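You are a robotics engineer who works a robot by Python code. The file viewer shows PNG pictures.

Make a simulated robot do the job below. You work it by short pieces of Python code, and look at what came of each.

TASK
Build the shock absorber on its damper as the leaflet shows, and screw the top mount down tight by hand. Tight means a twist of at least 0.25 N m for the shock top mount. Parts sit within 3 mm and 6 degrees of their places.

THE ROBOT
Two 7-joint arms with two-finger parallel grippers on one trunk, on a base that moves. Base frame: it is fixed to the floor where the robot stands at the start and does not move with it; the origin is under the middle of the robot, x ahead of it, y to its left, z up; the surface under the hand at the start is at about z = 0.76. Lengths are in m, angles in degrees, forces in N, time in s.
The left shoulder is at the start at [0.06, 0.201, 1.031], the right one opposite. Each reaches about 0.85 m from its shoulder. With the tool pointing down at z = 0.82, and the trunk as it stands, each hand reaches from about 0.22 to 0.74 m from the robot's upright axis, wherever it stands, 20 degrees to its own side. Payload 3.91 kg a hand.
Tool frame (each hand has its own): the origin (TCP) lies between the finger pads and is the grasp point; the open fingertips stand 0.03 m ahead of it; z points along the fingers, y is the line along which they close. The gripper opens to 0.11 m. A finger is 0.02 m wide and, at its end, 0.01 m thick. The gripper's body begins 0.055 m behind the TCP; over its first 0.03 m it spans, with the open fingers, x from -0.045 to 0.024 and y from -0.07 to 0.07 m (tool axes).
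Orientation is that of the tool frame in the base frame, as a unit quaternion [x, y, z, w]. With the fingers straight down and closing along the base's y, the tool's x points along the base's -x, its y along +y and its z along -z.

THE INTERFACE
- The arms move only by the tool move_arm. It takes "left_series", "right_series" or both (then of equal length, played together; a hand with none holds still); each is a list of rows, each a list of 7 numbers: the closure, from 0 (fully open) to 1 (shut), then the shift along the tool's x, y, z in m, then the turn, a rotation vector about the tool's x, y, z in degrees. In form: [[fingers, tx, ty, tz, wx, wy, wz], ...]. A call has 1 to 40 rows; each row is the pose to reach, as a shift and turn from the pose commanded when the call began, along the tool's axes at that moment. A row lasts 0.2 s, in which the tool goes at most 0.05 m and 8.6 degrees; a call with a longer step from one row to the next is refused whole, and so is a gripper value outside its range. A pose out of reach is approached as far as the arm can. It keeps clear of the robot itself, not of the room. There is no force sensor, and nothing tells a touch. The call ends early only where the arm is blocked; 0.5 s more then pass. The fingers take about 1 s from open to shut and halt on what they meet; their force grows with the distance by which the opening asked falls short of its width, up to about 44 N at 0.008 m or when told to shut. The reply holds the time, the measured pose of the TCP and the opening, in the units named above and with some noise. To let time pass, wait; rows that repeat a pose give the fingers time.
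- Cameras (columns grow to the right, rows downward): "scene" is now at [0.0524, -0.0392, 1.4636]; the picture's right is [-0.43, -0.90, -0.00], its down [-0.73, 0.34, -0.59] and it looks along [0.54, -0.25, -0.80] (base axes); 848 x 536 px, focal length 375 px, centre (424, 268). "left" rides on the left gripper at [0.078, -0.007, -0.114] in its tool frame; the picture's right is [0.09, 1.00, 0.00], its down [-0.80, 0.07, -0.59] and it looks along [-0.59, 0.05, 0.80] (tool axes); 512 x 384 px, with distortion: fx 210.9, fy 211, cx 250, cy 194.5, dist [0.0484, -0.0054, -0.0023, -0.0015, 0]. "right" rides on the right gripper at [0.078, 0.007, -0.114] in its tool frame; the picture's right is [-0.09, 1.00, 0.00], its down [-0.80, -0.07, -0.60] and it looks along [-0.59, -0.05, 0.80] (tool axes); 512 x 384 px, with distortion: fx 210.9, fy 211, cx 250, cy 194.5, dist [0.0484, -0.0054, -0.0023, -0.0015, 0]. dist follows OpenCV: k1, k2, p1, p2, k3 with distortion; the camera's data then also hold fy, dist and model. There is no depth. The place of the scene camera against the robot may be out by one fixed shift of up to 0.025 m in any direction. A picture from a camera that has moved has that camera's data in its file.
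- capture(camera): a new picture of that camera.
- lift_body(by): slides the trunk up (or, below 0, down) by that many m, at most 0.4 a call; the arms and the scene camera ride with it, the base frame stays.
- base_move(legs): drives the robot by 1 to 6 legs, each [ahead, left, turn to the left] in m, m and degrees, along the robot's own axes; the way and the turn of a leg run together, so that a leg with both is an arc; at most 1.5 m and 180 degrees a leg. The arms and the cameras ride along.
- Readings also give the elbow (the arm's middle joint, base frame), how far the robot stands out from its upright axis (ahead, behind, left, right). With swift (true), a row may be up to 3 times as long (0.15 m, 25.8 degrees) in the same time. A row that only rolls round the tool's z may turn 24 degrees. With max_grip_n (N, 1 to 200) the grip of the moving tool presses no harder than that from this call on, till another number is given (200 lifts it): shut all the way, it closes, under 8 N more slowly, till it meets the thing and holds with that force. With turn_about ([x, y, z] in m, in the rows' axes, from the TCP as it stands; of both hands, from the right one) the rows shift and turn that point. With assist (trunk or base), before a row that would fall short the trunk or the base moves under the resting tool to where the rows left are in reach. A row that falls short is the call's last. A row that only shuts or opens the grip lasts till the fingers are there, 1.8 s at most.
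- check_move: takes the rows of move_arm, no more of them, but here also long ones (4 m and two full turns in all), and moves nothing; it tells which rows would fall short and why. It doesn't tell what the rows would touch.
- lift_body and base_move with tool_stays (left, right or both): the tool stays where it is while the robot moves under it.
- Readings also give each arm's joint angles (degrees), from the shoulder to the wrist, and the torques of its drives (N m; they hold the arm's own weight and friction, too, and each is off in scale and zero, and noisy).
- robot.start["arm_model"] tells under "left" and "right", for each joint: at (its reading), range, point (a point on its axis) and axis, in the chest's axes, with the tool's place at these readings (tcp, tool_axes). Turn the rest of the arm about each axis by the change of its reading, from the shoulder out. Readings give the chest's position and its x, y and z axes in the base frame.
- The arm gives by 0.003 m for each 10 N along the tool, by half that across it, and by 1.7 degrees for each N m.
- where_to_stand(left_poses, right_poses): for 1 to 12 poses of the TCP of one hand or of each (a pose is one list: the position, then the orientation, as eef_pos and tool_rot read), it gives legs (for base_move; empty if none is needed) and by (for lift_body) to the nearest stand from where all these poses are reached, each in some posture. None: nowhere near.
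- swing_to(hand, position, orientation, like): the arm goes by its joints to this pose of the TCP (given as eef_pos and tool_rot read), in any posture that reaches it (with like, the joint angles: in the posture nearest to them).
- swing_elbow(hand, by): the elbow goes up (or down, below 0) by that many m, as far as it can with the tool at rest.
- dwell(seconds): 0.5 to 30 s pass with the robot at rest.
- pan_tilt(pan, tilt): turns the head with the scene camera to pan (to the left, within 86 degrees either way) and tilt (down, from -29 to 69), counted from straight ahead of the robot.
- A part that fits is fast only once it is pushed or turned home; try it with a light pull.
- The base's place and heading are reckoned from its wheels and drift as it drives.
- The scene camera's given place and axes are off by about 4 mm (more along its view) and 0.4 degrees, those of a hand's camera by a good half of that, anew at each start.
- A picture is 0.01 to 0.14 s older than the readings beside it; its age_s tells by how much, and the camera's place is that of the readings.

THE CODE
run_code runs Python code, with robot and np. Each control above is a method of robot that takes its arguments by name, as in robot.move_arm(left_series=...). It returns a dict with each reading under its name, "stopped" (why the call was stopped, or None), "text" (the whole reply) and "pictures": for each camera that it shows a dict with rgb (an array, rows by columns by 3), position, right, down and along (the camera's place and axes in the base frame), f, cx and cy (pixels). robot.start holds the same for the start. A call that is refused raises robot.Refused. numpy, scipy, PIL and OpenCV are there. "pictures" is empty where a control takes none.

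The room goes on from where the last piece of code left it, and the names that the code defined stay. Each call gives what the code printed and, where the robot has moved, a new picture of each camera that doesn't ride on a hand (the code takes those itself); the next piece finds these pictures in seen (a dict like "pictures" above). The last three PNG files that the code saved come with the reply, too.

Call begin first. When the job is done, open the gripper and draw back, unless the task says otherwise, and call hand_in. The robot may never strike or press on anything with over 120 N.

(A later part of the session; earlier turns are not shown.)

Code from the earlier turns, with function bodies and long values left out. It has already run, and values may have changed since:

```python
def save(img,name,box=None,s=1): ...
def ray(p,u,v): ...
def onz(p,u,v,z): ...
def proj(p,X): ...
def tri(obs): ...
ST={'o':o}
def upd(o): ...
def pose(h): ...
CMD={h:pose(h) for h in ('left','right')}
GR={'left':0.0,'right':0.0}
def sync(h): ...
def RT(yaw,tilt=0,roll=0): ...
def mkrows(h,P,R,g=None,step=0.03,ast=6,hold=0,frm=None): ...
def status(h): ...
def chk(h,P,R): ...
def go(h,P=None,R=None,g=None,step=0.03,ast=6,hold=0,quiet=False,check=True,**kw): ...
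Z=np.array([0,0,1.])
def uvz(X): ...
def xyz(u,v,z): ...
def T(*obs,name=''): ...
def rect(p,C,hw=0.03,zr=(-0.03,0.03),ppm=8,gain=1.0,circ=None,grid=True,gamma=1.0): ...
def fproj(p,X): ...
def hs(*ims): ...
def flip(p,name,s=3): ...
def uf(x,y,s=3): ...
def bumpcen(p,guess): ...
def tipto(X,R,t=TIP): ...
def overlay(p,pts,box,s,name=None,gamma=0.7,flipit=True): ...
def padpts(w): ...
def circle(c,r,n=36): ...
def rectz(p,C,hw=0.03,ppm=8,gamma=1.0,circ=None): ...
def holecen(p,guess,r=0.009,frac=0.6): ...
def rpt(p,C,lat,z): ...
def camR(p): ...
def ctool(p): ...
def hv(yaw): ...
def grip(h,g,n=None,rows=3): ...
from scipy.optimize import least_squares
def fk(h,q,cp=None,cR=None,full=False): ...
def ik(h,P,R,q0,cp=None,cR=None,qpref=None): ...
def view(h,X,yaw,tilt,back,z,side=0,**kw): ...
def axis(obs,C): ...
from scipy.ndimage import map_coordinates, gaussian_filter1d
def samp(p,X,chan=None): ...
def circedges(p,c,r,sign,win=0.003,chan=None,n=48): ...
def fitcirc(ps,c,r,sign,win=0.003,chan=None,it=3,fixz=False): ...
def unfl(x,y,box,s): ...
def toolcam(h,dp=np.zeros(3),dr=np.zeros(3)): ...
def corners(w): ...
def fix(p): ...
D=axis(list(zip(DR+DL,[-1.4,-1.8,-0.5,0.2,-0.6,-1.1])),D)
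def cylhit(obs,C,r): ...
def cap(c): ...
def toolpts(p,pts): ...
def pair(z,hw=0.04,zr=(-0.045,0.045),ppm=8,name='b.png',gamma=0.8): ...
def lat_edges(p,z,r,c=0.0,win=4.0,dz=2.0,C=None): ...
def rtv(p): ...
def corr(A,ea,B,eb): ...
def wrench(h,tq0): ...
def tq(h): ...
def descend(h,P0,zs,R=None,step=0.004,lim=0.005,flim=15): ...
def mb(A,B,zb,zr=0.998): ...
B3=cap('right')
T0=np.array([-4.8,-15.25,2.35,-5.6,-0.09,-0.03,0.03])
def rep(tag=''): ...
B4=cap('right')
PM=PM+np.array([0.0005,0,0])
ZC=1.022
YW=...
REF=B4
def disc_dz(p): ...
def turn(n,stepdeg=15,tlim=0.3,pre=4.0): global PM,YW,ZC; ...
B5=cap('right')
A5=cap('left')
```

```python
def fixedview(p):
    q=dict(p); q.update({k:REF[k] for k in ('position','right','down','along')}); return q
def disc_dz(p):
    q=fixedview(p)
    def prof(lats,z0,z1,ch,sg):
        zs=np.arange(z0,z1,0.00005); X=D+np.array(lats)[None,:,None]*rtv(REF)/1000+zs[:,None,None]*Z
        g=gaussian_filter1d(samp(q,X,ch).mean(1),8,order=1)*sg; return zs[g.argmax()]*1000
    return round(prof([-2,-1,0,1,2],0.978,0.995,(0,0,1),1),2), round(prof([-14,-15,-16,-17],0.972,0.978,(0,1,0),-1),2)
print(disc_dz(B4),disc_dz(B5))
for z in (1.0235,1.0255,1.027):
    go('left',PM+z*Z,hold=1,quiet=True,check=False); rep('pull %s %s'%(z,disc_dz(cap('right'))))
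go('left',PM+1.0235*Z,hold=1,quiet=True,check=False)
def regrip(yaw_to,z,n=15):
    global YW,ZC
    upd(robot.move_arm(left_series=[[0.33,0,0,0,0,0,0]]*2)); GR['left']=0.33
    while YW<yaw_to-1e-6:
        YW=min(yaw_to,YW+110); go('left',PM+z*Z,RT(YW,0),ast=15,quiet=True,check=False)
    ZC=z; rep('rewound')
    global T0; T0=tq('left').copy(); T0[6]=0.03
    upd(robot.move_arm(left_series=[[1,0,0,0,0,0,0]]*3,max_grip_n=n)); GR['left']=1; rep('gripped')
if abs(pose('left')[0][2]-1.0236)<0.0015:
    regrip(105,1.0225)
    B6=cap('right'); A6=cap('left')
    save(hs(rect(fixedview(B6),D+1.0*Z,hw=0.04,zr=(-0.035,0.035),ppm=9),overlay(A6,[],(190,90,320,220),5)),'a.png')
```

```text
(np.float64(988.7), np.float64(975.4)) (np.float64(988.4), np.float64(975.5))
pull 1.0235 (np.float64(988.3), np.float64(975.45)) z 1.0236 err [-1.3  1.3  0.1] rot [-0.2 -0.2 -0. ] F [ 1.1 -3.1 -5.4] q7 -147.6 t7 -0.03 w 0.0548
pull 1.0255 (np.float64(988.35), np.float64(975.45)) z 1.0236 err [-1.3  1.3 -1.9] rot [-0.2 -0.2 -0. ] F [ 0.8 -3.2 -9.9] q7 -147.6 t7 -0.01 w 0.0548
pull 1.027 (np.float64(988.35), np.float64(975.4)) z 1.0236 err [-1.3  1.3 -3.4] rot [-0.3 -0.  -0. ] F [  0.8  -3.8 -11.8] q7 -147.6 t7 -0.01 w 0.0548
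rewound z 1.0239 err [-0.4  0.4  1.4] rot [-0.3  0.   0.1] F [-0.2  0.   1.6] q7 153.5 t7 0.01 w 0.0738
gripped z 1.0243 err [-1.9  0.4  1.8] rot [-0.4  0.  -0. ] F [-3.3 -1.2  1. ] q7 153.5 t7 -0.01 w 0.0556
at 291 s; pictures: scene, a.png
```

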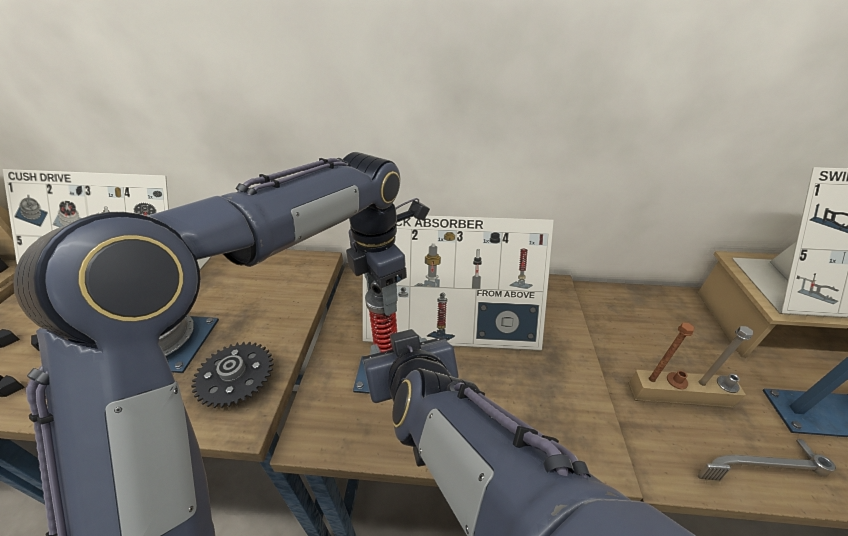

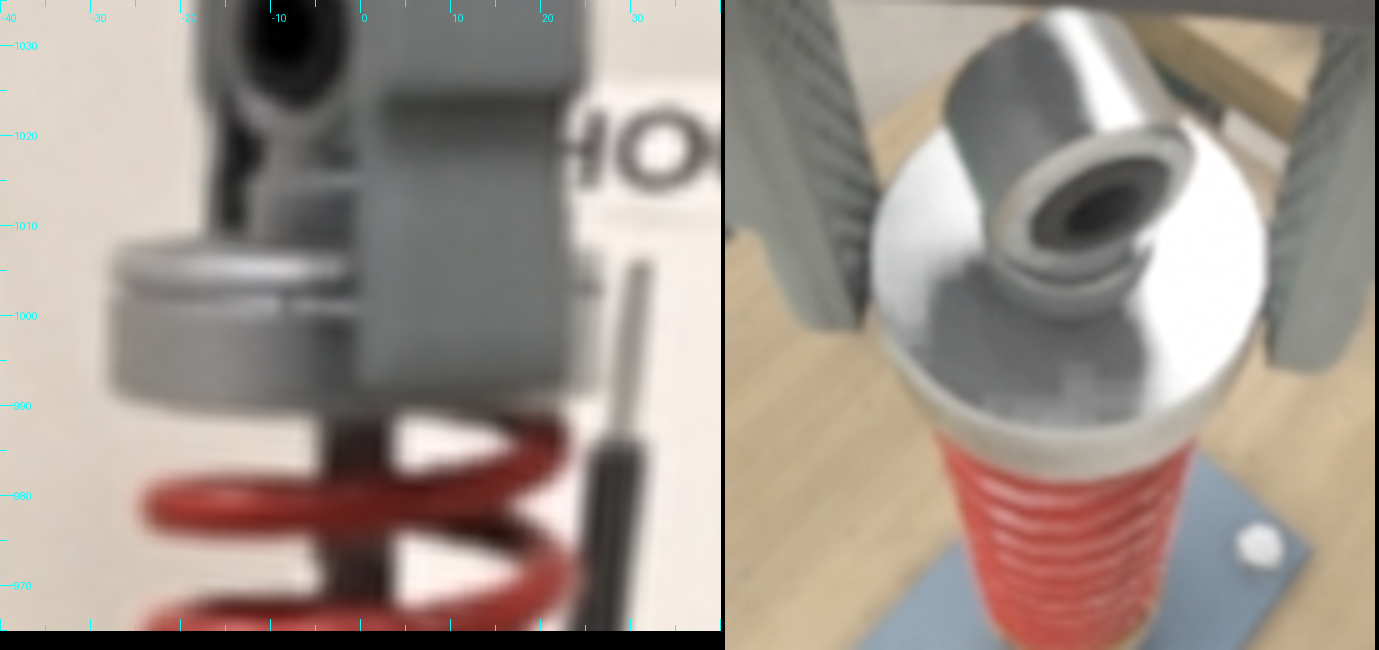

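```python
res=turn(22,pre=2.0)
B5=cap('right'); A5=cap('left')
save(hs(rect(fixedview(B5),D+1.0*Z,hw=0.04,zr=(-0.035,0.045),ppm=9),overlay(A5,[],(190,90,320,220),5)),'a.png')
```

```text
90 [991.25, 975.3] z 1.0242 err [-1.9  0.5  1.9] rot [-0.4  0.1  0.1] F [-4.2 -1.2  1.3] q7 139.5 t7 -0.06 w 0.0556
75 [979.3, 975.05] z 1.0244 err [-2.5 -0.3  2.2] rot [-0.2  0.   0.3] F [-1.4 -1.1  0.8] q7 125.7 t7 -0.03 w 0.0556
60 [987.85, 975.2] z 1.0241 err [-2.7 -0.   2. ] rot [-0.3  0.1 -0.2] F [-2.8 -1.5  2.3] q7 111.7 t7 -0.03 w 0.0556
45 [987.8, 975.35] z 1.0237 err [-1.8  1.1  1.6] rot [-0.5 -0.1  0.2] F [ 0.4 -4.1  0.6] q7 98.0 t7 -0.05 w 0.0557
30 [987.75, 975.35] z 1.0236 err [-1.9  1.6  1.7] rot [-0.2 -0.1  0.3] F [-4.3  0.4  1.1] q7 83.8 t7 -0.06 w 0.0556
15 [987.7, 975.35] z 1.0234 err [-1.5  1.9  1.6] rot [-0.3  0.2  0.2] F [ 0.  -1.2  1.3] q7 69.5 t7 -0.02 w 0.0556
0 [987.75, 975.35] z 1.0236 err [-1.1  1.7  2. ] rot [-0.3  0.1  0.2] F [-3.1  1.6  1.2] q7 56.0 t7 -0.06 w 0.0556
-15 [987.55, 975.2] z 1.0236 err [-0.9  1.7  2.1] rot [-0.3  0.  -0.1] F [-2.8  1.9  1.1] q7 41.6 t7 -0.02 w 0.0556
-30 [987.6, 975.35] z 1.0235 err [-0.5  1.8  2.1] rot [-0.1  0.   0.1] F [-3.2  2.3  1.4] q7 27.3 t7 -0.01 w 0.0556
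-45 [987.6, 975.35] z 1.0209 err [-0.6  3.9 -0.4] rot [-0.3 -0.1  0.2] F [0.9 1.1 1.2] q7 13.9 t7 -0.04 w 0.0556
-60 [987.5, 975.35] z 1.0209 err [-0.5  3.9 -0.3] rot [-0.3  0.  -0.1] F [1.1 0.7 0.8] q7 -0.6 t7 -0.03 w 0.0556
-75 [987.8, 975.4] z 1.0206 err [-0.4  3.9 -0.4] rot [ 0.1 -0.2  0.4] F [2.1 3.7 1.1] q7 -14.4 t7 -0.03 w 0.0556
-90 [988.3, 975.4] z 1.0218 err [-0.   2.9  0.9] rot [ 0.  0. -0.] F [1.5 1.5 0.9] q7 -28.7 t7 -0.03 w 0.0556
-105 [979.25, 975.4] z 1.0218 err [0.2 2.7 1.1] rot [0.  0.  0.3] F [1.8 1.6 1. ] q7 -42.9 t7 -0.01 w 0.0556
-120 [987.15, 975.15] z 1.0216 err [0.1 2.5 1.1] rot [-0.1 -0.2  0. ] F [ 5.   0.  -0.2] q7 -56.7 t7 -0.07 w 0.0556
-135 [987.3, 975.55] z 1.0215 err [-0.2  2.4  1.3] rot [-0.1 -0.1  0.3] F [4.9 0.8 0.8] q7 -70.8 t7 -0.04 w 0.0556
-150 [987.25, 975.55] z 1.0210 err [-0.8  0.3  1. ] rot [-0.1 -0.1  0. ] F [2.6 1.8 2.1] q7 -85.6 t7 0.0 w 0.0556
-165 [986.9, 975.05] z 1.0210 err [-0.9  0.   1. ] rot [-0.1  0.1  0.2] F [-0.7  1.1  1.7] q7 -99.5 t7 -0.06 w 0.0556
-180 [987.0, 975.35] z 1.0209 err [-0.8 -0.3  0.9] rot [-0.3 -0.   0.2] F [ 1.8 -2.5  1.1] q7 -114.0 t7 -0.02 w 0.0556
-195 [987.2, 975.55] z 1.0208 err [-1.1 -0.2  0.9] rot [-0.5 -0.3  0.2] F [ 2.5 -2.7  1. ] q7 -128.1 t7 -0.05 w 0.0557
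-210 [987.0, 975.45] z 1.0220 err [-1.1  1.7  2.3] rot [-0.5 -0.5  0.1] F [ 5.2 -1.9  0.1] q7 -142.5 t7 -0.02 w 0.0557
-225 [986.85, 975.4] z 1.0220 err [-1.5  1.7  2.6] rot [-0.4 -0.1  0.1] F [ 2.1 -0.6 -0. ] q7 -157.0 t7 0.01 w 0.0556
at 312 s; pictures: scene, a.png
```

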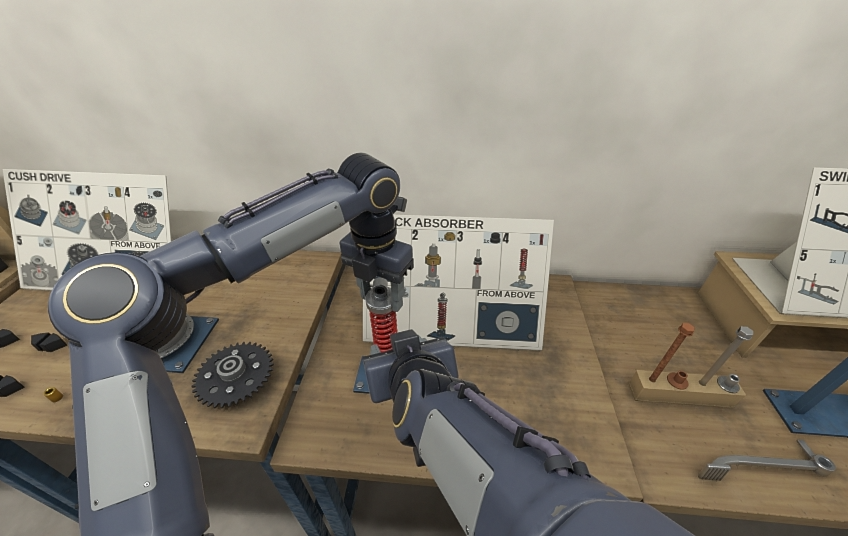

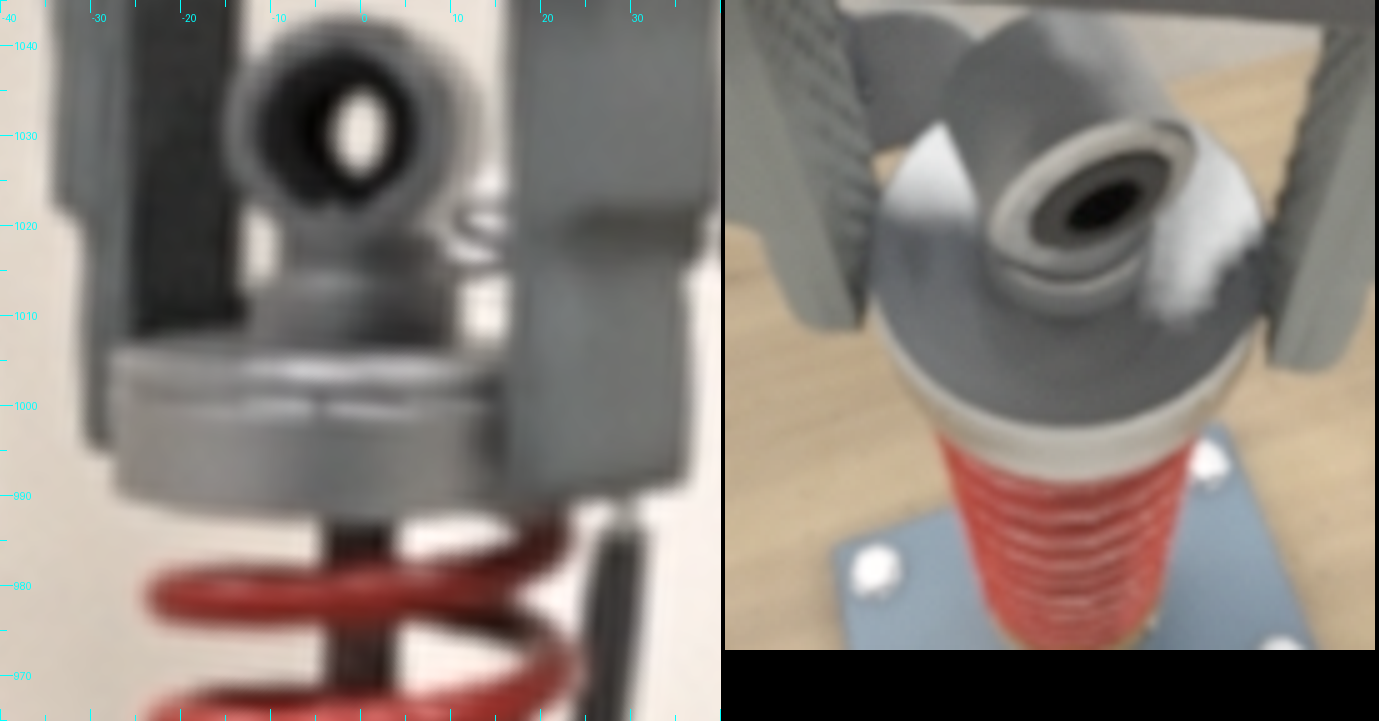

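```python
import io,contextlib
def stroke():
    buf=io.StringIO()
    with contextlib.redirect_stdout(buf):
        regrip(105,ZC+0.0003); res=turn(22,pre=2.0)
    L=buf.getvalue().splitlines(); print('\n'.join(L[:2]+L[4:-5:5]+L[-5:])); return res
for k in range(2):
    res=stroke()
    if res: break
B5=cap('right'); A5=cap('left')
save(hs(rect(fixedview(B5),D+1.0*Z,hw=0.04,zr=(-0.035,0.045),ppm=9),overlay(A5,[],(190,90,320,220),5)),'a.png')
```

```text
rewound z 1.0212 err [-2.9  0.3  1.5] rot [-0.3  0.   0.1] F [ 0.6 -0.3 -0.9] q7 153.6 t7 -0.01 w 0.0738
gripped z 1.0201 err [-2.   1.7  0.4] rot [-0.   0.2  0.1] F [-3.7  0.9  2. ] q7 153.7 t7 0.02 w 0.0556
60 [986.6, 975.35] z 1.0198 err [-1.4  2.1  0.4] rot [-0.3 -0.   0.3] F [-3.3  0.4  1.3] q7 112.3 t7 -0.06 w 0.0557
-15 [986.35, 975.4] z 1.0192 err [-0.8  1.6  0.8] rot [-0.3  0.2 -0.1] F [-3.7  0.5  1.3] q7 41.5 t7 -0.01 w 0.0556
-90 [984.9, 975.3] z 1.0191 err [-0.1  1.4  0.9] rot [-0.2  0.1  0.3] F [0.2 1.4 3.5] q7 -28.4 t7 -0.03 w 0.0556
-165 [985.6, 975.35] z 1.0185 err [-1.4  0.8  1.4] rot [-0.3 -0.   0.1] F [ 2.1 -1.9  0.6] q7 -99.6 t7 -0.05 w 0.0557
-180 [985.65, 975.35] z 1.0185 err [-1.4  0.8  1.6] rot [-0.3  0.2 -0. ] F [ 1.3 -1.8  0.3] q7 -113.9 t7 -0.02 w 0.0556
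-195 [985.65, 975.45] z 1.0184 err [-1.6  0.9  1.8] rot [-0.5 -0.1  0.4] F [0.8 0.7 1. ] q7 -127.9 t7 -0.03 w 0.0556
-210 [985.7, 975.55] z 1.0182 err [-0.6  1.9  1.7] rot [-0.5 -0.2 -0. ] F [1.7 0.6 0.6] q7 -142.5 t7 -0.02 w 0.0557
-225 [985.45, 975.3] z 1.0179 err [-0.7  1.8  1.6] rot [-0.5 -0.   0.2] F [-1.6  0.3  2. ] q7 -156.9 t7 -0.05 w 0.0557
rewound z 1.0179 err [-0.3  1.2  1.3] rot [-0.2 -0.   0.3] F [-0.2 -0.2  0.7] q7 153.6 t7 -0.01 w 0.0736
gripped z 1.0186 err [-1.8  1.5  2. ] rot [-0.3  0.  -0. ] F [-4.   0.6 -0.1] q7 153.9 t7 0.04 w 0.0555
60 [985.35, 975.45] z 1.0182 err [-1.1  1.1  2.4] rot [-0.2  0.  -0.2] F [-0.  -0.4  1.1] q7 111.6 t7 0.01 w 0.0555
-15 [984.95, 975.3] z 1.0165 err [-0.9  0.4  1.4] rot [-0.2 -0.1  0.2] F [ 0.7 -0.1  1.6] q7 42.2 t7 -0.04 w 0.0555
-90 [980.7, 975.4] z 1.0152 err [-0.2  2.1  0.9] rot [-0.2  0.1 -0. ] F [-1.9  3.1  2.5] q7 -28.4 t7 -0.04 w 0.0555
-165 [984.6, 975.5] z 1.0137 err [-2.3  1.4  0.3] rot [-0.3 -0.  -0.1] F [ 1.9 -1.2 -0.6] q7 -99.4 t7 -0.01 w 0.0555
-180 [984.4, 975.1] z 1.0137 err [-2.5  1.6  0.7] rot [-0.3  0.1  0.1] F [ 0.6 -1.6 -0.3] q7 -113.4 t7 -0.04 w 0.0555
-195 [984.45, 975.4] z 1.0136 err [-2.5  1.8  1. ] rot [-0.3  0.   0.3] F [1.5 0.7 1.5] q7 -127.7 t7 -0.01 w 0.0555
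-210 [984.15, 975.0] z 1.0142 err [-1.7  1.5  1.6] rot [-0.1  0.   0.1] F [-1.7  2.3  1. ] q7 -141.9 t7 -0.05 w 0.0555
-225 [984.4, 975.4] z 1.0141 err [-1.4  1.3  1.7] rot [-0.2  0.1  0.2] F [-2.2 -0.3  0.8] q7 -156.7 t7 -0.01 w 0.0555
at 371 s; pictures: scene, a.png
```

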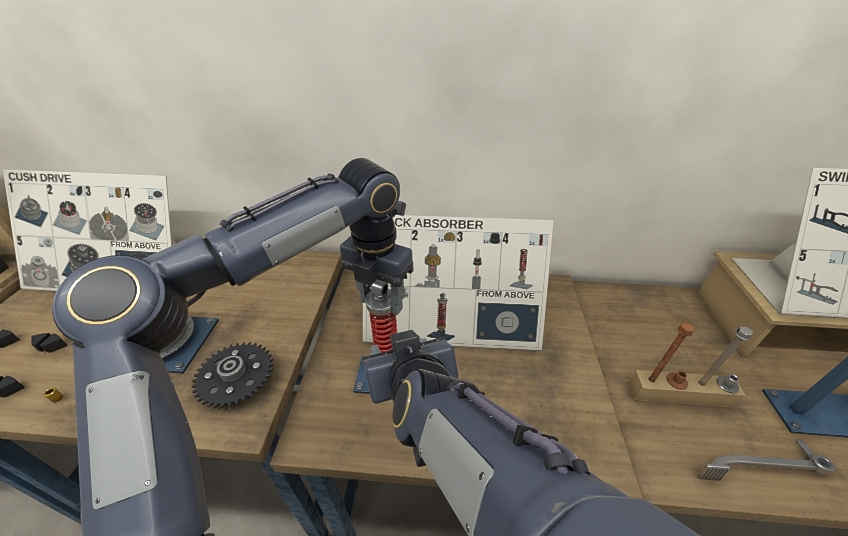

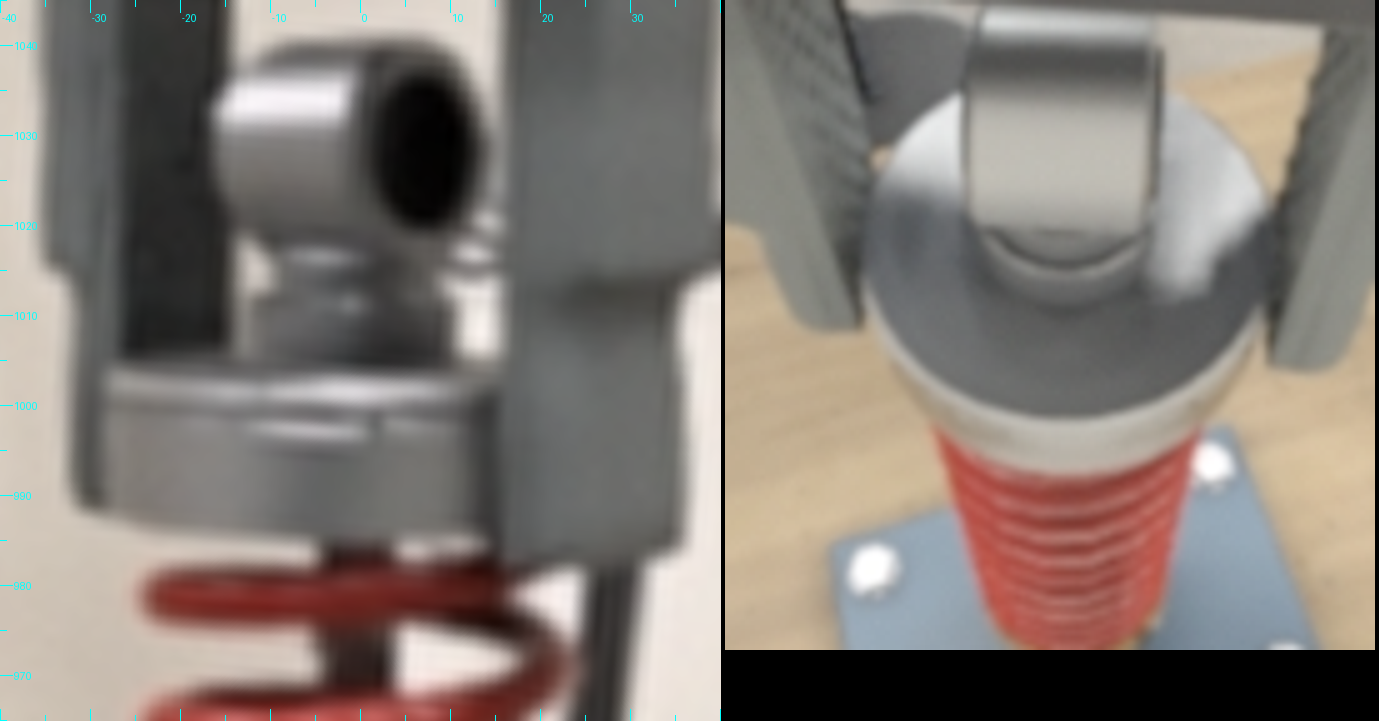

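```python
def stroke(z):
    buf=io.StringIO()
    with contextlib.redirect_stdout(buf):
        regrip(105,z); res=turn(22,pre=0.7)
    L=buf.getvalue().splitlines(); print('\n'.join(L[:2]+L[4:-5:5]+L[-5:])); return res
for z in (1.0185,1.0173):
    res=stroke(z)
    if res: break
B5=cap('right'); A5=cap('left')
save(hs(rect(fixedview(B5),D+1.0*Z,hw=0.04,zr=(-0.035,0.045),ppm=9),overlay(A5,[],(190,90,320,220),5)),'a.png')
```

```text
rewound z 1.0200 err [-1.2  2.1  1.5] rot [-0.2 -0.   0.3] F [-0.5  0.5  1.1] q7 153.9 t7 -0.02 w 0.074
gripped z 1.0196 err [-1.6  2.2  1.1] rot [-0.3 -0.   0.3] F [ 0.1 -1.2 -2.2] q7 153.9 t7 0.02 w 0.0557
60 [984.3, 975.45] z 1.0183 err [-1.   1.8  0.7] rot [-0.4  0.   0.1] F [-3.1 -0.   0.4] q7 112.0 t7 -0.03 w 0.0557
-15 [983.8, 975.3] z 1.0177 err [-0.7  2.4  0.6] rot [-0.2  0.   0.1] F [-2.4  3.3  1.1] q7 42.4 t7 0.0 w 0.0557
-90 [982.5, 975.4] z 1.0180 err [-0.9  0.4  2.4] rot [-0.4 -0.1  0.2] F [ 1.1 -2.1 -1.7] q7 -28.2 t7 -0.05 w 0.0557
-165 [983.4, 975.35] z 1.0170 err [-1.1  1.8  2.2] rot [-0.1 -0.  -0.2] F [-1.   2.3 -1.9] q7 -99.7 t7 -0.03 w 0.0557
-180 [983.25, 975.15] z 1.0169 err [-1.   1.7  2.5] rot [-0.3 -0.  -0. ] F [-1.1 -0.6  0.5] q7 -113.7 t7 0.0 w 0.0557
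-195 [983.25, 975.15] z 1.0168 err [-0.9  1.7  2.5] rot [-0.4 -0.3  0.1] F [ 1.3 -0.8 -0. ] q7 -127.8 t7 -0.01 w 0.0557
-210 [983.55, 975.6] z 1.0171 err [-0.9  1.   2.9] rot [-0.2  0.1 -0. ] F [ 1.  -1.2 -1.9] q7 -142.4 t7 -0.03 w 0.0557
-225 [983.3, 975.4] z 1.0169 err [-1.1  1.   3.1] rot [-0.3 -0.  -0. ] F [ 1.2 -2.4 -2.4] q7 -156.8 t7 -0.01 w 0.0557
rewound z 1.0184 err [-1.2  2.1  1.1] rot [-0.3  0.   0.5] F [ 1.  -0.3 -2.2] q7 154.2 t7 0.04 w 0.0738
gripped z 1.0175 err [-1.1  2.   0.2] rot [-0.4  0.  -0. ] F [-1.2 -0.8  0.1] q7 153.9 t7 0.02 w 0.0557
60 [983.2, 975.5] z 1.0174 err [-0.4  1.9  0.3] rot [-0.3  0.1  0.3] F [-0.5  2.1  0.1] q7 112.3 t7 -0.03 w 0.0557
-15 [982.85, 975.45] z 1.0157 err [-0.1  1.9 -0.9] rot [-0.3  0.   0.2] F [-3.4 -1.  -0.3] q7 41.9 t7 -0.05 w 0.0557
-75 [982.7, 975.4] z 1.0170 err [-0.8  1.1  0.6] rot [-0.3 -0.   0.4] F [ 0.2 -1.3  1.6] q7 -13.7 t7 -0.24 w 0.0557
-90 [982.2, 975.45] z 1.0166 err [-1.2  2.7  0.1] rot [-0.2  0.1  0.2] F [-0.1 -0.7 -1.4] q7 -28.2 t7 -0.16 w 0.0557
-105 [982.3, 975.35] z 1.0163 err [-1.2  2.4  0.1] rot [-0.3  0.   0.5] F [-0.6 -0.5  0.8] q7 -42.1 t7 -0.25 w 0.0552
-120 [982.4, 975.25] z 1.0163 err [-1.2  2.5  0.1] rot [-0.3  0.1  0.9] F [-3.4  0.6 -1.8] q7 -56.1 t7 -0.49 w 0.0553
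torque
at 424 s; pictures: scene, a.png
```

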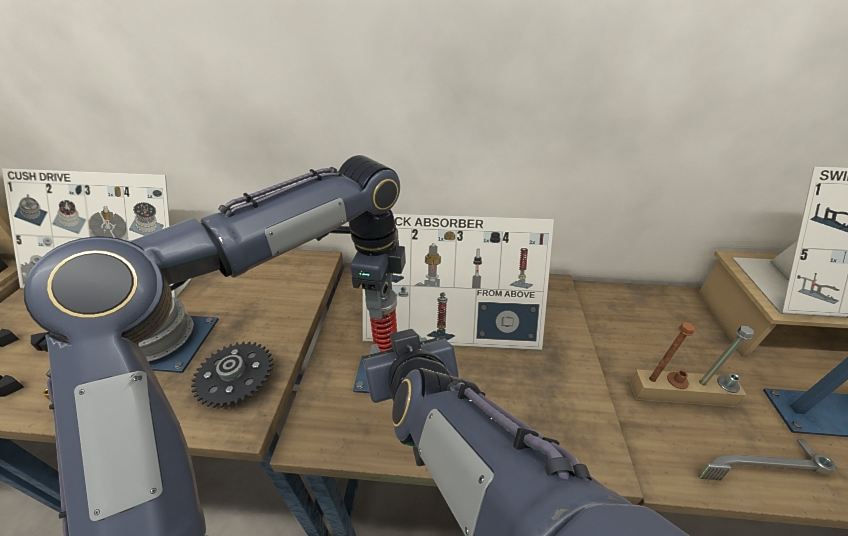

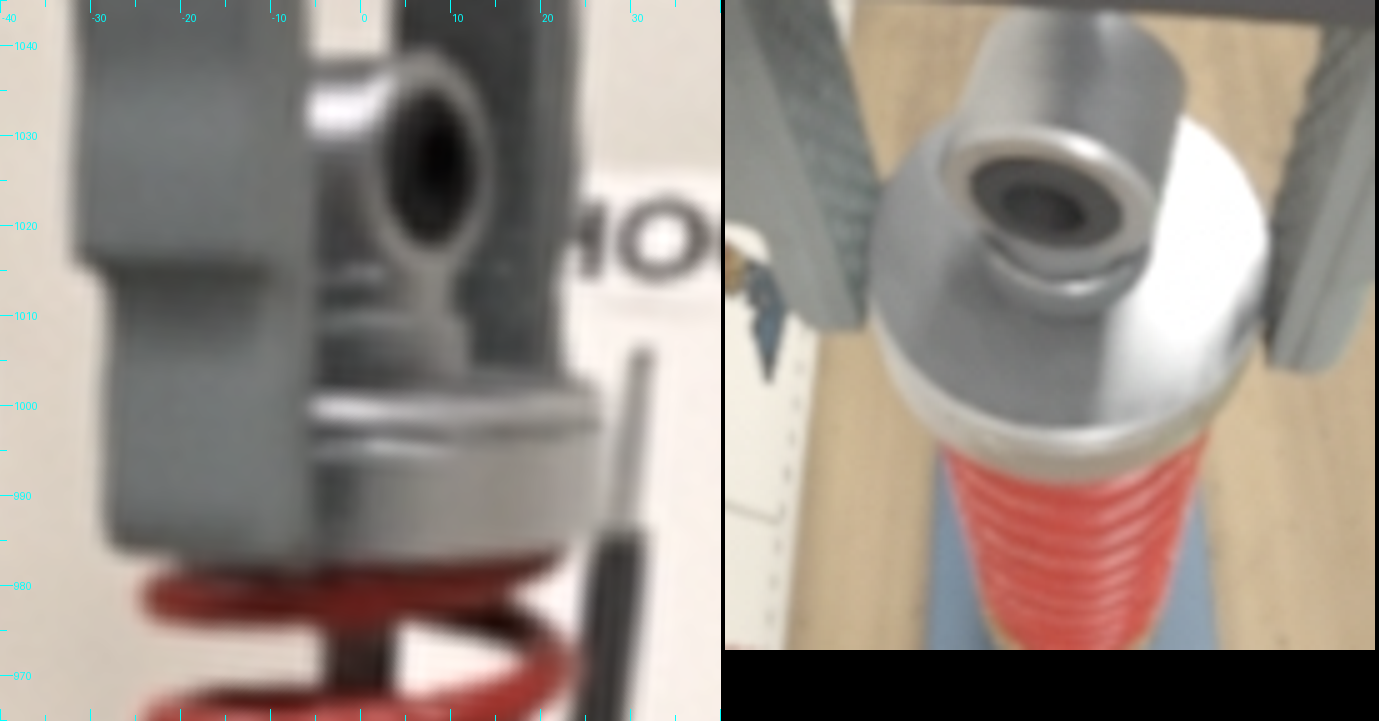

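```python
def eyefit(p,a0,c0,r=0.0088,hw=0.010,show=None):
    """fit the dark bush's rim on the eye's face turned to the camera; a0 = heading of the eye's axis"""
    th=np.linspace(0,2*np.pi,60,endpoint=False)
    def pts(x,rr):
        f,l=hv(x[0]); c=x[1:4]/1000; sg=np.sign((p['position']-c)@f)
        return c+sg*hw*f+np.asarray(rr)[...,None]*(np.cos(th)[:,None,None]*l+np.sin(th)[:,None,None]*Z)
    x=np.r_[a0,np.array(c0)*1000]; x0=x.copy()
    for win in (0.003,0.002,0.0015,0.0012):
        s=np.arange(-win,win,0.0001); X=pts(x,(r+s)[None,:]); g=gaussian_filter1d(samp(p,X),3,axis=1,order=1); k=g.argmax(1); ok=(k>0)&(k<len(s)-1)
        RY=[ray(p,*uv) for uv in fproj(p,X[np.arange(60),k][ok])]; O=np.array([a for a,b in RY]);Dd=np.array([b for a,b in RY])
        def res(y):
            f,l=hv(y[0]); c=y[1:4]/1000; c=c+np.sign((p['position']-c)@f)*hw*f; Q=O+Dd*(((c-O)@f)/(Dd@f))[:,None]
            return np.r_[(np.linalg.norm(Q-c,axis=1)-y[4])*1000,(y[1:4]-x0[1:4])*0.1]
        so=least_squares(res,np.r_[x,r],loss='soft_l1',f_scale=0.3,x_scale=[1,1,1,1,0.001]); x=so.x[:4]; r=so.x[4]
    return x,r,np.sqrt(np.mean(so.fun**2)),pts(x,np.array([[r]]))[:,0]
A5=cap('left'); B5=cap('right')
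x,r,e,Q=eyefit(A5,47,D+1.0265*Z); print(x,r,e); a=overlay(A5,Q,(210,130,300,220),7)
x,r,e,Q=eyefit(B5,52,D+1.0265*Z); print(x,r,e); uv=fproj(B5,D+1.025*Z)[0].astype(int); b=overlay(B5,Q,(uv[0]-22,uv[1]-22,uv[0]+23,uv[1]+23),14)
save(hs(a,b),'a.png')
```

```text
[  52.9229  542.645   -64.0057 1026.8829] 0.008725179142927133 0.15885107378829147
[  51.2683  541.0578  -65.5914 1024.9221] 0.008381578374139862 0.23521567749552968
at 424 s; pictures: a.png
```

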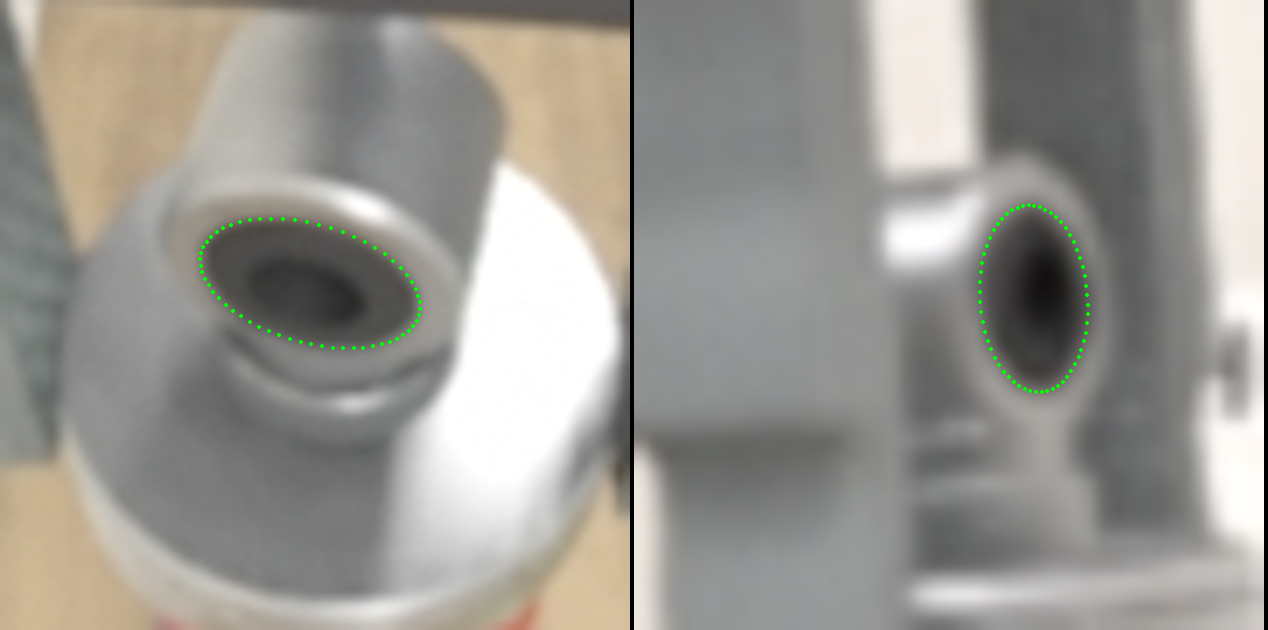

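```python
go('left',PM+ZC*Z,RT(YW,0),hold=2,quiet=True,check=False,max_grip_n=30); rep('firm')
ea=52.5
for i in range(8):
    YW-=2
    go('left',PM+ZC*Z,RT(YW,0),hold=1,quiet=True,check=False)
    x,r,e,Q=eyefit(cap('left'),ea,D+1.0265*Z); ea=x[0]; rep('%d eye %.1f'%(YW,ea))
    if tq('left')[6]<-0.7: break
```

```text
firm z 1.0163 err [-1.1  2.6  0.1] rot [-0.3  0.2  0.5] F [-3.5  0.3 -2.4] q7 -56.5 t7 -0.32 w 0.0553
-122 eye 125.2 z 1.0164 err [-1.1  2.6  0.2] rot [-0.4  0.2  0.8] F [-3.7  2.1 -4.3] q7 -58.1 t7 -0.56 w 0.0553
-124 eye 138.7 z 1.0164 err [-1.1  2.6  0.2] rot [-0.4  0.2  1.1] F [-3.3  0.3 -2.6] q7 -59.8 t7 -0.59 w 0.0553
-126 eye 141.1 z 1.0164 err [-1.1  2.6  0.2] rot [-0.3 -0.   0.9] F [-0.6  1.  -2.1] q7 -61.7 t7 -0.63 w 0.0553
-128 eye 140.3 z 1.0164 err [-1.1  2.6  0.2] rot [-0.3  0.1  1. ] F [-2.   1.4  0.6] q7 -63.1 t7 -0.62 w 0.0553
-130 eye 139.1 z 1.0164 err [-1.1  2.6  0.2] rot [-0.4  0.2  0.9] F [-2.7  1.  -0.1] q7 -65.1 t7 -0.61 w 0.0553
-132 eye 137.4 z 1.0164 err [-1.1  2.5  0.2] rot [-0.3  0.1  1.3] F [-2.2  2.3 -1.7] q7 -66.7 t7 -0.65 w 0.0553
-134 eye 137.3 z 1.0163 err [-1.1  2.5  0.1] rot [-0.4  0.1  1. ] F [-3.   3.  -1.6] q7 -68.8 t7 -0.67 w 0.0553
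-136 eye 133.1 z 1.0163 err [-1.1  2.5  0.1] rot [-0.2  0.2  1.1] F [-3.3  3.4 -1.8] q7 -70.6 t7 -0.69 w 0.0553
at 430 s; pictures: scene
```

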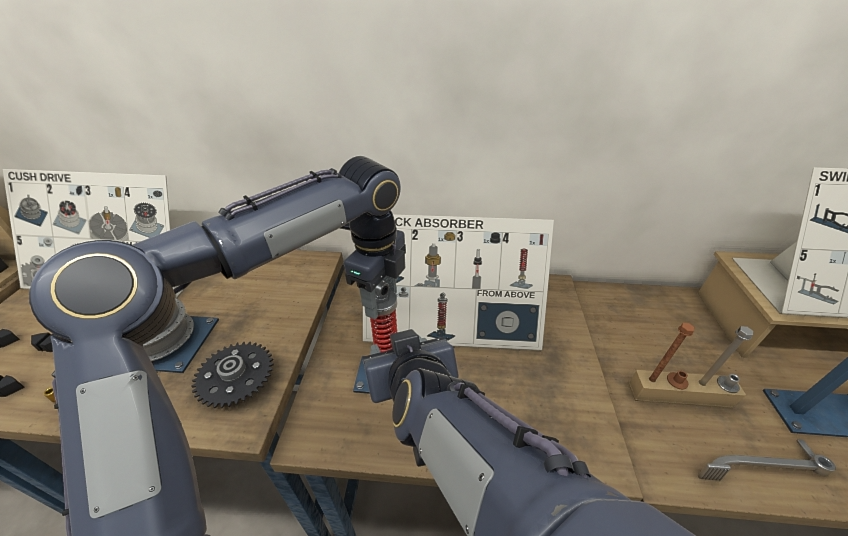

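```python
A7=cap('left'); B7=cap('right')
def inhand(p):
    q=dict(p); q.update({k:A5[k] for k in ('position','right','down','along')}); return q
x,r,e,Q=eyefit(inhand(A7),52.9,np.array([542.645,-64.0,1026.88])/1000); print(x,r,e); a=overlay(inhand(A7),Q,(210,130,300,220),7)
q=dict(B7); q.update({k:B5[k] for k in ('position','right','down','along')})
x,r,e,Q=eyefit(q,38,np.array([541.06,-65.59,1024.9])/1000); print(x,r,e); uv=fproj(q,D+1.025*Z)[0].astype(int); b=overlay(q,Q,(uv[0]-22,uv[1]-22,uv[0]+23,uv[1]+23),14)
save(hs(a,b),'a.png')
```

```text
[  63.2274  548.8004    1.3524 1027.085 ] 0.09846423178881399 0.8474345912793093
[  36.7063  540.6893  -65.8361 1024.9363] 0.008423129713366867 0.131516461007758
at 430 s; pictures: a.png
```

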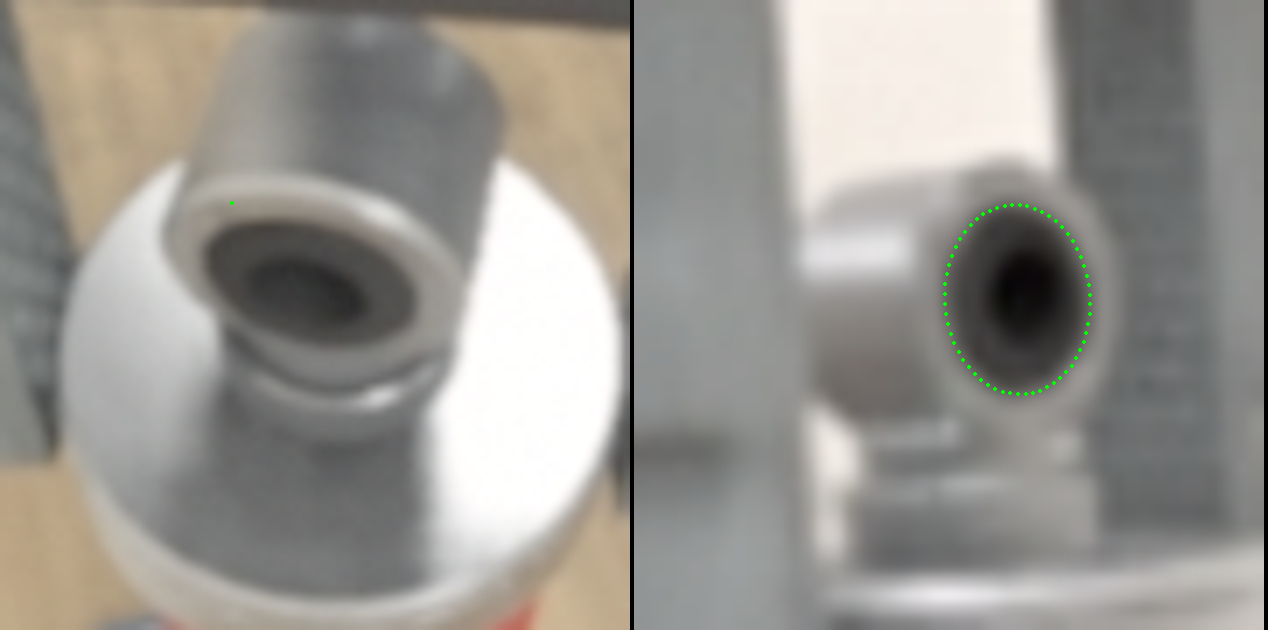

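```python
ANG=0.0   # turned back from the tight place, degrees
def spin(total,stepdeg=15,pre=0.0,tlim=None,log=None,zstop=None):
    """total>0: anticlockwise"""
    global YW,PM,ZC,ANG
    sg=np.sign(total); left=abs(total); out=None
    while left>1e-6:
        d=min(stepdeg,left); left-=d
        F=wrench('left',T0); PM=PM+np.clip(np.r_[F[:2],0]*0.00008,-0.0005,0.0005); ZC+=np.clip((F[2]-pre)*0.00012,-0.0004,0.0004)+sg*d/360*0.00125
        YW+=sg*d; ANG+=sg*d
        go('left',PM+ZC*Z,RT(YW,0),ast=7.5,quiet=True,check=False)
        if log and (log==1 or left<1e-6 or int(round(left/stepdeg))%log==0): rep('YW %d ANG %d disc %s'%(YW,ANG,float(disc_dz(cap('right'))[0])))
        if tlim and abs(tq('left')[6])>tlim: return 'torque'
        if zstop and pose('left')[0][2]>zstop: return 'free'
def regrip(yaw_to,z,n=18):
    global YW,ZC,T0
    upd(robot.move_arm(left_series=[[0.33,0,0,0,0,0,0]]*2)); GR['left']=0.33
    while abs(YW-yaw_to)>1e-6:
        YW+=np.clip(yaw_to-YW,-110,110); go('left',PM+z*Z,RT(YW,0),ast=15,quiet=True,check=False)
    ZC=z; T0=tq('left').copy(); T0[6]=0.02
    upd(robot.move_arm(left_series=[[1,0,0,0,0,0,0]]*3,max_grip_n=n)); GR['left']=1; rep('gripped')
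spin(21,stepdeg=3,log=1)
spin(60,stepdeg=10,log=1)
spin(160,log=4)
A8=cap('left'); B8=cap('right')
save(hs(rect(fixedview(B8),D+1.0*Z,hw=0.04,zr=(-0.035,0.045),ppm=9),overlay(A8,[],(180,30,330,220),4)),'a.png')
```

```text
YW -133 ANG 3 disc 982.5 z 1.0169 err [-0.4  3.2  0.9] rot [-0.1  0.2 -0.3] F [ 0.5  1.3 -2.1] q7 -69.4 t7 0.36 w 0.055
YW -130 ANG 6 disc 982.5 z 1.0168 err [-0.5  3.1  1. ] rot [-0.1 -0.  -1. ] F [1.6 2.4 0.4] q7 -66.9 t7 0.6 w 0.0548
YW -127 ANG 9 disc 994.3 z 1.0168 err [-0.8  2.9  1. ] rot [-0.1 -0.1 -1. ] F [2.1 1.5 0.7] q7 -64.1 t7 0.63 w 0.0547
YW -124 ANG 12 disc 994.3 z 1.0168 err [-0.9  2.8  0.9] rot [ 0.1 -0.2 -1.1] F [ 0.5  2.3 -1.8] q7 -61.3 t7 0.6 w 0.0547
YW -121 ANG 15 disc 982.5 z 1.0168 err [-1.   2.6  1.1] rot [ 0.1 -0.1 -0.8] F [ 0.3  2.7 -2.8] q7 -58.5 t7 0.63 w 0.0547
YW -118 ANG 18 disc 982.4 z 1.0168 err [-1.   2.5  1.4] rot [-0.3 -0.  -0.9] F [ 0.5 -0.2 -0.5] q7 -55.8 t7 0.61 w 0.0548
YW -115 ANG 21 disc 994.3 z 1.0168 err [-1.1  2.6  1.5] rot [-0.2  0.1 -0.7] F [ 0.6 -0.8  0.3] q7 -52.8 t7 0.53 w 0.0547
YW -105 ANG 31 disc 982.4 z 1.0168 err [-1.3  2.7  1.4] rot [-0.3  0.  -0.4] F [-1.8  0.2 -1.9] q7 -42.6 t7 0.4 w 0.0547
YW -95 ANG 41 disc 981.75 z 1.0172 err [-1.7  1.2  2. ] rot [-0.2 -0.1 -0.5] F [-0.  -0.7  0.4] q7 -33.4 t7 0.33 w 0.0547
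YW -85 ANG 51 disc 982.0 z 1.0172 err [-1.8  1.2  1.9] rot [-0.3 -0.  -0.4] F [-3.1  0.2 -2. ] q7 -24.0 t7 0.19 w 0.0547
YW -75 ANG 61 disc 982.15 z 1.0172 err [-1.8  1.1  2.1] rot [-0.2 -0.  -0.2] F [-0.4 -1.3  1.1] q7 -14.5 t7 0.15 w 0.0547
YW -65 ANG 71 disc 994.25 z 1.0172 err [-1.9  1.2  1.9] rot [-0.2 -0.   0.1] F [-3.7  1.4 -0.3] q7 -4.4 t7 0.05 w 0.0547
YW -55 ANG 81 disc 982.45 z 1.0175 err [-1.5  1.3  2.2] rot [-0.2 -0.   0.1] F [-2.9  2.3  1.1] q7 5.0 t7 0.08 w 0.0547
YW -10 ANG 126 disc 983.0 z 1.0167 err [-0.2  1.2  1.1] rot [-0.  -0.2 -0.1] F [-0.2 -3.7 -0.9] q7 47.2 t7 0.1 w 0.0547
YW 50 ANG 186 disc 994.35 z 1.0169 err [-1.2  2.2  0.7] rot [-0.1 -0.2  0.3] F [-1.  -0.5 -0.2] q7 103.6 t7 0.03 w 0.0547
YW 105 ANG 241 disc 983.45 z 1.0173 err [0.7 0.7 1. ] rot [-0.1  0.1 -0. ] F [-0.3 -2.3 -0.3] q7 154.5 t7 0.1 w 0.0547
at 446 s; pictures: scene, a.png
```

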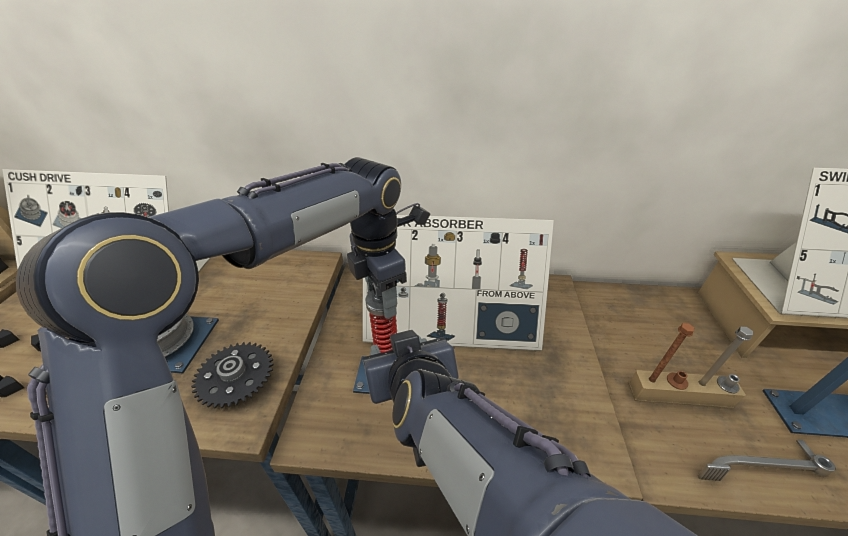

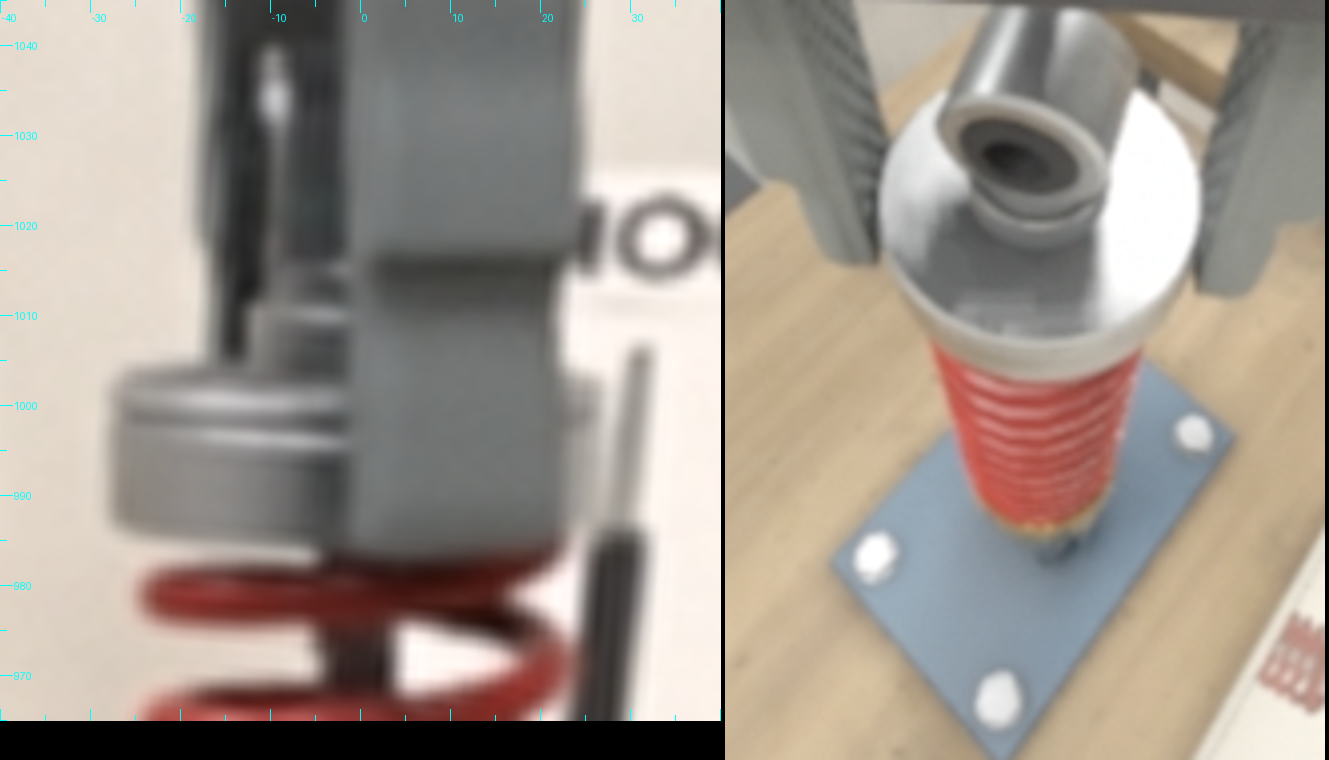

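```python
bx=(180,30,330,220)
b1,b2,b3=[onz(A8,*unfl(x-725,y,bx,4),0.771) for x,y in [(875,556),(998,699),(1194,433)]]
hd=lambda v:np.degrees(np.arctan2(v[1],v[0]))
print(hd(b2-b1),hd(b3-b2)-90,np.linalg.norm(b2-b1),np.linalg.norm(b3-b2),(b1+b3)/2)
for k in range(4):
    regrip(-225,1.0175+0.00115*k,n=20); spin(330,log=11)
A8=cap('left'); B8=cap('right')
save(hs(rect(fixedview(B8),D+1.0*Z,hw=0.04,zr=(-0.035,0.045),ppm=9),overlay(A8,[],(180,30,330,220),4)),'a.png')
```

```text
-21.7343446341284 -21.713811548205427 0.0623350588750692 0.11316428868066755 [ 0.5417 -0.0659  0.771 ]
gripped z 1.0184 err [-1.6  2.4  0.9] rot [-0.2 -0.2 -0.2] F [ 2.2 -2.8 -1.3] q7 -156.8 t7 0.07 w 0.0552
YW -60 ANG 406 disc 983.45 z 1.0190 err [-0.1  2.6  1.3] rot [-0.2 -0.1  0.1] F [0.7 1.2 3.1] q7 0.5 t7 0.01 w 0.0552
YW 105 ANG 571 disc 985.2 z 1.0190 err [0.2 2.3 0.5] rot [-0.2 -0.  -0. ] F [-2.5 -2.  -2.5] q7 154.0 t7 0.06 w 0.0552
gripped z 1.0198 err [-0.4  1.1  1.1] rot [-0.3 -0.4  0.2] F [2.5 0.5 1.6] q7 -156.3 t7 0.05 w 0.0557
YW -60 ANG 736 disc 985.1 z 1.0197 err [-1.   3.1 -0.4] rot [-0.3 -0.2  0.3] F [ 1.6 -1.2 -2.5] q7 0.1 t7 0.11 w 0.0557
YW 105 ANG 901 disc 986.15 z 1.0208 err [-0.6  1.7  0.3] rot [-0.2 -0.   0.1] F [-2.4  1.9 -1.8] q7 154.1 t7 0.06 w 0.0555
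gripped z 1.0188 err [-1.3  2.9 -1. ] rot [-0.1 -0.2  0.2] F [ 0.2  1.1 -1.2] q7 -156.6 t7 0.02 w 0.0549
YW -60 ANG 1066 disc 986.3 z 1.0204 err [-0.1  1.7  1.2] rot [-0.2 -0.4 -0.2] F [-0.3  0.7 -0.9] q7 0.1 t7 0.09 w 0.0548
YW 105 ANG 1231 disc 987.3 z 1.0204 err [-1.5  2.7 -0.2] rot [-0.1 -0.1  0.1] F [ 1.  -0.7  0.1] q7 154.3 t7 0.06 w 0.0548
gripped z 1.0229 err [-0.3  1.8  1.9] rot [-0.3 -0.1  0.1] F [-1.9 -1.9 -0.9] q7 -156.6 t7 0.02 w 0.0556
YW -60 ANG 1396 disc 987.8 z 1.0223 err [-0.4  2.5  0.3] rot [-0.3 -0.5 -0. ] F [ 1.2 -0.3 -2.1] q7 0.3 t7 0.1 w 0.0556
YW 105 ANG 1561 disc 988.4 z 1.0242 err [-0.8  2.7  1.4] rot [-0.2 -0.1  0.1] F [ 0.1 -1.9  0.1] q7 154.5 t7 0.09 w 0.0556
at 547 s; pictures: scene, a.png
```

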